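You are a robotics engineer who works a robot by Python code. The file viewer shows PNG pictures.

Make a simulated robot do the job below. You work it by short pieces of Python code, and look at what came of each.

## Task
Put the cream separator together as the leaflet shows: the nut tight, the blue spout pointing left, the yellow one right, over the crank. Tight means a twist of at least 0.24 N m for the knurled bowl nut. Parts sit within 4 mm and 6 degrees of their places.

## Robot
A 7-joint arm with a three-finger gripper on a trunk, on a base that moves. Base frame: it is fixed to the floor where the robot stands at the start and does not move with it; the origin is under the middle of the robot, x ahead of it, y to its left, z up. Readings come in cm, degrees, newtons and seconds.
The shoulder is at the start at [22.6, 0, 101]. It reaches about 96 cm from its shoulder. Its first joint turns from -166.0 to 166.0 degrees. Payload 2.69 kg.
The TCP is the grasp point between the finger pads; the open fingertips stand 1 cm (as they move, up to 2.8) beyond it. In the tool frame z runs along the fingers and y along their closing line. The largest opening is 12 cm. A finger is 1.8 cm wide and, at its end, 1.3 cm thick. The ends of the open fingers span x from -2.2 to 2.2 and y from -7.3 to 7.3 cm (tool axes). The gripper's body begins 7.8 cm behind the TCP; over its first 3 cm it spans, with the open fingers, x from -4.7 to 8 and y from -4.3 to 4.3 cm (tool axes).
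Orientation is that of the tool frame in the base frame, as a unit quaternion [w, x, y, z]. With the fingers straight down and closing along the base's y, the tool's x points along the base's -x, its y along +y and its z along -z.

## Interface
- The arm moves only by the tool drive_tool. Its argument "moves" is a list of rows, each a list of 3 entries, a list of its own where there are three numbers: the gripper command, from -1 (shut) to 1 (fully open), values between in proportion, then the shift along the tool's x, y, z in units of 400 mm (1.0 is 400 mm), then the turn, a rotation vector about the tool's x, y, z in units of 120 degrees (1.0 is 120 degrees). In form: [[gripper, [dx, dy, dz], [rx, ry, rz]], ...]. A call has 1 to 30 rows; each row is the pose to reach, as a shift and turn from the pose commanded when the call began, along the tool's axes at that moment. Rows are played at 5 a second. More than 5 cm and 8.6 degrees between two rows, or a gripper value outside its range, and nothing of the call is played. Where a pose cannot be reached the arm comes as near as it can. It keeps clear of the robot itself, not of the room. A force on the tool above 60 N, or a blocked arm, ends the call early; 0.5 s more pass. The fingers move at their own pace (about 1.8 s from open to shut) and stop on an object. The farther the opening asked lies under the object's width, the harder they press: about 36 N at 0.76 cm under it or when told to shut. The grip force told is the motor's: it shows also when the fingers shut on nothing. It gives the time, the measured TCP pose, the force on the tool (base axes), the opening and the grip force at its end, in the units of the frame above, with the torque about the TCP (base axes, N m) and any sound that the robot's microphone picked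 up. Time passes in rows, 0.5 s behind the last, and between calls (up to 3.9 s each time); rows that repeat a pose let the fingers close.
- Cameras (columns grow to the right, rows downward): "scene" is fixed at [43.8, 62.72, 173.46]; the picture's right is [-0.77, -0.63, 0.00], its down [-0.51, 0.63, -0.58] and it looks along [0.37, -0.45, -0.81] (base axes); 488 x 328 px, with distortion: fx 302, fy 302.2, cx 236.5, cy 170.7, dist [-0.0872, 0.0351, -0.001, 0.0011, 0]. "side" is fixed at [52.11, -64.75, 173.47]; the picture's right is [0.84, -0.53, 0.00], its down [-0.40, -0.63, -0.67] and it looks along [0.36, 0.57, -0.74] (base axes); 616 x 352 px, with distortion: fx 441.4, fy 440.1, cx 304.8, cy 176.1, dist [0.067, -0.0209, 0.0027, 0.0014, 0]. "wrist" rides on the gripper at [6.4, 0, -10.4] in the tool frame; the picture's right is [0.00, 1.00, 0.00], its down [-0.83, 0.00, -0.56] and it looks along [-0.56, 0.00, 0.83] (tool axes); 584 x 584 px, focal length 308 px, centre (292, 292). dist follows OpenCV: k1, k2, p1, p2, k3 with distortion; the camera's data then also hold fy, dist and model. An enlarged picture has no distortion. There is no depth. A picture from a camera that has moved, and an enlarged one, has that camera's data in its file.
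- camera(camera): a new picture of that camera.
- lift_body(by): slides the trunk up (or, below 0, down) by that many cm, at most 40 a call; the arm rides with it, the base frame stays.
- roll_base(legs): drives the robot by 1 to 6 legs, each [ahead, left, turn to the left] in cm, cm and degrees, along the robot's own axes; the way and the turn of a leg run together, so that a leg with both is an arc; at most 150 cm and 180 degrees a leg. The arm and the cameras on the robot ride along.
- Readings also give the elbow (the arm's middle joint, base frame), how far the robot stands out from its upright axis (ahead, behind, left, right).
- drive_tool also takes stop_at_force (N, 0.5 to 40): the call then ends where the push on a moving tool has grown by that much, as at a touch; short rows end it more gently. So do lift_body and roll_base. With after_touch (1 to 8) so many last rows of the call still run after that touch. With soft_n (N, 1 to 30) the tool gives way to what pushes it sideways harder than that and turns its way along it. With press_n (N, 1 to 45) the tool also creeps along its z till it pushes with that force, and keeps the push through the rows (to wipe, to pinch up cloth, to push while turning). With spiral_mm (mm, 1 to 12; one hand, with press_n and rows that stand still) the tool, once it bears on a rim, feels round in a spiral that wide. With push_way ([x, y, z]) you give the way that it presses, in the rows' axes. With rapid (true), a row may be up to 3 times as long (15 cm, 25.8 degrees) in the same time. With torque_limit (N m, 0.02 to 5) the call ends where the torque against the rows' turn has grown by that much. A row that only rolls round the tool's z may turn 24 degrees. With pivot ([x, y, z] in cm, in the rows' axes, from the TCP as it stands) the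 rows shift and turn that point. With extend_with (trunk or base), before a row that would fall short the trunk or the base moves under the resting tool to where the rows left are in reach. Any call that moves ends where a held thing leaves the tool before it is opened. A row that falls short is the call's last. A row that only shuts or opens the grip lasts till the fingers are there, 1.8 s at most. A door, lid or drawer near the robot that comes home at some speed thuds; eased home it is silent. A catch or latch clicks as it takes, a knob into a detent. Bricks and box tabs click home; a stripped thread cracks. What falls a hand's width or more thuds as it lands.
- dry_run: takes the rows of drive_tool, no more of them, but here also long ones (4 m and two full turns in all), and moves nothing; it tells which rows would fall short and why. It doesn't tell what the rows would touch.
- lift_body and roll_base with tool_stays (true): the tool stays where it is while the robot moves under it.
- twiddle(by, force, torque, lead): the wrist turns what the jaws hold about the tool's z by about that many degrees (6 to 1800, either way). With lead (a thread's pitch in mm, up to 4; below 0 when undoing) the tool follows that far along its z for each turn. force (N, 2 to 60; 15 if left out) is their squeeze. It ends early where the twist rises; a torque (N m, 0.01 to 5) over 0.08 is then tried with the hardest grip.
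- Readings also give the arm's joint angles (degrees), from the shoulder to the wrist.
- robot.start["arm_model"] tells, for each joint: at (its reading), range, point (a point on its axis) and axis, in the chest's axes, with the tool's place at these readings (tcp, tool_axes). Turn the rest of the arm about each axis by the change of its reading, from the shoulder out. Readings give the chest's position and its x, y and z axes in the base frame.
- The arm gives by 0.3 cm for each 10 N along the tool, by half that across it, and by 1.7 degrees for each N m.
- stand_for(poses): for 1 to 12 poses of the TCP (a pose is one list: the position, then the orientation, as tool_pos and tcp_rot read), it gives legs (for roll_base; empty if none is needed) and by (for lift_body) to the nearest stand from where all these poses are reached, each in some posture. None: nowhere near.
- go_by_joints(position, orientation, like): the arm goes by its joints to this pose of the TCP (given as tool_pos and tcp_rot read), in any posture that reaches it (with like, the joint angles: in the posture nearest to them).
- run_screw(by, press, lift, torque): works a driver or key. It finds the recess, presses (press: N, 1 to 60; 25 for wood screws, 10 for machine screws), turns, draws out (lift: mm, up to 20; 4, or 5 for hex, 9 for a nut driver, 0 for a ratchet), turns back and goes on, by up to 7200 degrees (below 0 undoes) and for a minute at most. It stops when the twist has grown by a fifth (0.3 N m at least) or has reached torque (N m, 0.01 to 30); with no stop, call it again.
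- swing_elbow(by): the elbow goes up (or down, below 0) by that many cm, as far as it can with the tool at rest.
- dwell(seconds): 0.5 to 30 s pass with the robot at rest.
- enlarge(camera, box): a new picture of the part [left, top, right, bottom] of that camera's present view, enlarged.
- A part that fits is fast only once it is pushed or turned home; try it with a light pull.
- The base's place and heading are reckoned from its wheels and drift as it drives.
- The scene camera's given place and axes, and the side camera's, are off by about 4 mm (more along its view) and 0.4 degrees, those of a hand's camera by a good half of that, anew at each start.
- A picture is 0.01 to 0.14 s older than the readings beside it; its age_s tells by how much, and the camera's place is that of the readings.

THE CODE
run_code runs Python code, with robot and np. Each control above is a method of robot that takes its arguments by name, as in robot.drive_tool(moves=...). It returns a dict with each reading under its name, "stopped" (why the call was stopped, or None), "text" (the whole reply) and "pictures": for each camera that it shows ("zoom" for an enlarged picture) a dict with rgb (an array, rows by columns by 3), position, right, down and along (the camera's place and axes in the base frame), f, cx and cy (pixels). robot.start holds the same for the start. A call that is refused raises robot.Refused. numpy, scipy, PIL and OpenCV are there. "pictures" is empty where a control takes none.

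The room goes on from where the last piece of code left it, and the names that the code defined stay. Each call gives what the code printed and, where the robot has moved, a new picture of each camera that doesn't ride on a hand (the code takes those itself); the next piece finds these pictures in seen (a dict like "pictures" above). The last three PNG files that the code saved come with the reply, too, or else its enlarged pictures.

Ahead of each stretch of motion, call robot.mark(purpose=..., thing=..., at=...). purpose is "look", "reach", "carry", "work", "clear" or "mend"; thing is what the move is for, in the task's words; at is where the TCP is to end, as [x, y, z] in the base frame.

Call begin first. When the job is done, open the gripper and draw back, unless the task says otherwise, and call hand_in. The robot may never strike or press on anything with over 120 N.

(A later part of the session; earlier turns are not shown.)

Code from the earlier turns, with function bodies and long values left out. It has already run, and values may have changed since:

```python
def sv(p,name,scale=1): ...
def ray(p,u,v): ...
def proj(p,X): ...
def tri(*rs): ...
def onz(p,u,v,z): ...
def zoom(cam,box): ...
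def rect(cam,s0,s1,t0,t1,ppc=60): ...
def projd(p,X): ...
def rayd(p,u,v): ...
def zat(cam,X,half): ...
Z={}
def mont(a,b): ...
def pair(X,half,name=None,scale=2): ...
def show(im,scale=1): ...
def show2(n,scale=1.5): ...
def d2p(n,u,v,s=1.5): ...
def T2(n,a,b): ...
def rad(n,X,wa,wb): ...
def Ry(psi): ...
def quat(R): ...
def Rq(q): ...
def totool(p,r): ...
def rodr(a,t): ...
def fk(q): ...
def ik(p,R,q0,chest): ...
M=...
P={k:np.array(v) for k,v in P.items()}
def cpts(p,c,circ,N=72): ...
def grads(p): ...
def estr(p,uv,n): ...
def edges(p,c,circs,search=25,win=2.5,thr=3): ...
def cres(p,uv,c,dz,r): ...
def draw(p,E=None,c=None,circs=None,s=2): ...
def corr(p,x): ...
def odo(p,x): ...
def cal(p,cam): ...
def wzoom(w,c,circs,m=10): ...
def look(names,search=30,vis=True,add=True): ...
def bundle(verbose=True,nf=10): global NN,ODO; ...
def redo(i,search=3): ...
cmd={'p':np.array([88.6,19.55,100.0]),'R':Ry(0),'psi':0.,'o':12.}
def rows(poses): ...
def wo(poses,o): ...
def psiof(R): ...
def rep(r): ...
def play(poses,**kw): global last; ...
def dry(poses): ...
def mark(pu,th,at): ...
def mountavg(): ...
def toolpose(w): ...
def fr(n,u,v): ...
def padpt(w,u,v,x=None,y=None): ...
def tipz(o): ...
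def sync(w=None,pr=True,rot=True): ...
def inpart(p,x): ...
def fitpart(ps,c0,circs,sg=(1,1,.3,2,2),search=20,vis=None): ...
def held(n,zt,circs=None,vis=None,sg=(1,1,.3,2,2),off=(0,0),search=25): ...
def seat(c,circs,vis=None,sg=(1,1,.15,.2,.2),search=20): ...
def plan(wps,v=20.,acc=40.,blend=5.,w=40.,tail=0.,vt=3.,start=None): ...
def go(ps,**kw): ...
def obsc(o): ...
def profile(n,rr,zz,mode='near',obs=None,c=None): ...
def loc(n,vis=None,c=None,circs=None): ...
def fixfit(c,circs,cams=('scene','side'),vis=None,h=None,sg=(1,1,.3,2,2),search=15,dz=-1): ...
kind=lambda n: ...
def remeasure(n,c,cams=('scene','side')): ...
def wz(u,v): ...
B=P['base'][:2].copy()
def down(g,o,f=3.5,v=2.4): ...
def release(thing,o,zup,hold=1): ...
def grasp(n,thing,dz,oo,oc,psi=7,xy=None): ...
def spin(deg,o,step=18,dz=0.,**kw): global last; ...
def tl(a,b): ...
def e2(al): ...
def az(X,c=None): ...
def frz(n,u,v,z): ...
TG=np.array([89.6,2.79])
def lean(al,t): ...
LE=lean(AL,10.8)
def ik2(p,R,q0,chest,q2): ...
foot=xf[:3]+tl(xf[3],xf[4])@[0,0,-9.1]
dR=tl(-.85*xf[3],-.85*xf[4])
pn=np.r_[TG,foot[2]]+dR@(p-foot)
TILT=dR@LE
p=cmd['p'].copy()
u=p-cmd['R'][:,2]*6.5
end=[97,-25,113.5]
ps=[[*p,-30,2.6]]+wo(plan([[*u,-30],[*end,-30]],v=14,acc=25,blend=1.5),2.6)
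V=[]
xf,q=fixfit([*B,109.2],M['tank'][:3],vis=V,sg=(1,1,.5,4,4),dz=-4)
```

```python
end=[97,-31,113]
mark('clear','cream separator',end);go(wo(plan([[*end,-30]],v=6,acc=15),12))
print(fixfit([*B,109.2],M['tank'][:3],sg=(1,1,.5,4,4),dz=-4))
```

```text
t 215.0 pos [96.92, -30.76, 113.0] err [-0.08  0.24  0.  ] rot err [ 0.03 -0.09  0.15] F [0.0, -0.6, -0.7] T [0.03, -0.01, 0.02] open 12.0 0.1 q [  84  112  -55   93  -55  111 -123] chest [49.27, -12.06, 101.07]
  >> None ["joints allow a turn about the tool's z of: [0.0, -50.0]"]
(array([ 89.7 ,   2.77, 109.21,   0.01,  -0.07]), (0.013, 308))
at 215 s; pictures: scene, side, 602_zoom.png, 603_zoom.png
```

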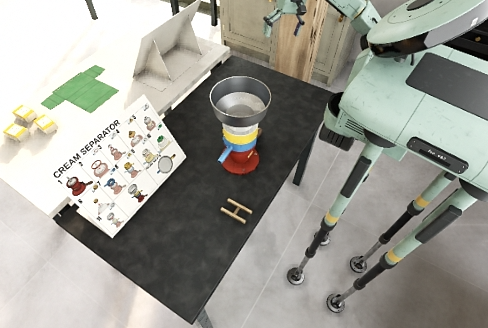

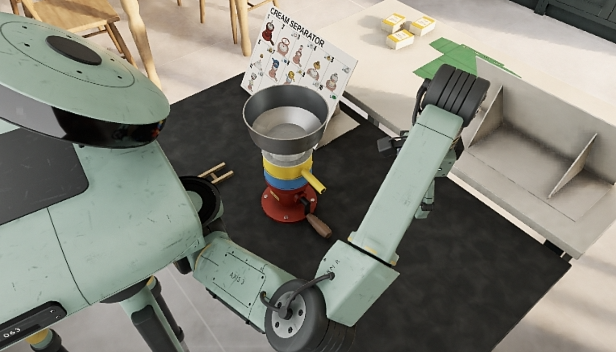

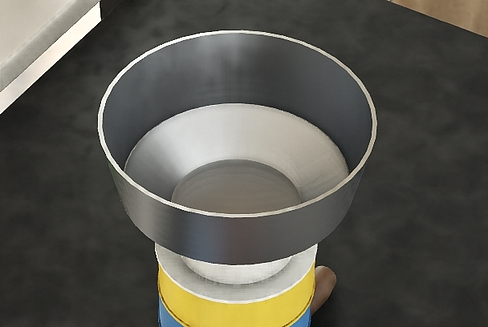

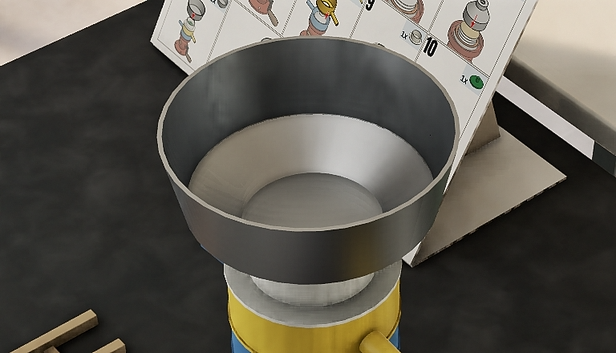

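Request:
hand_in()

```text
Handed in.
```

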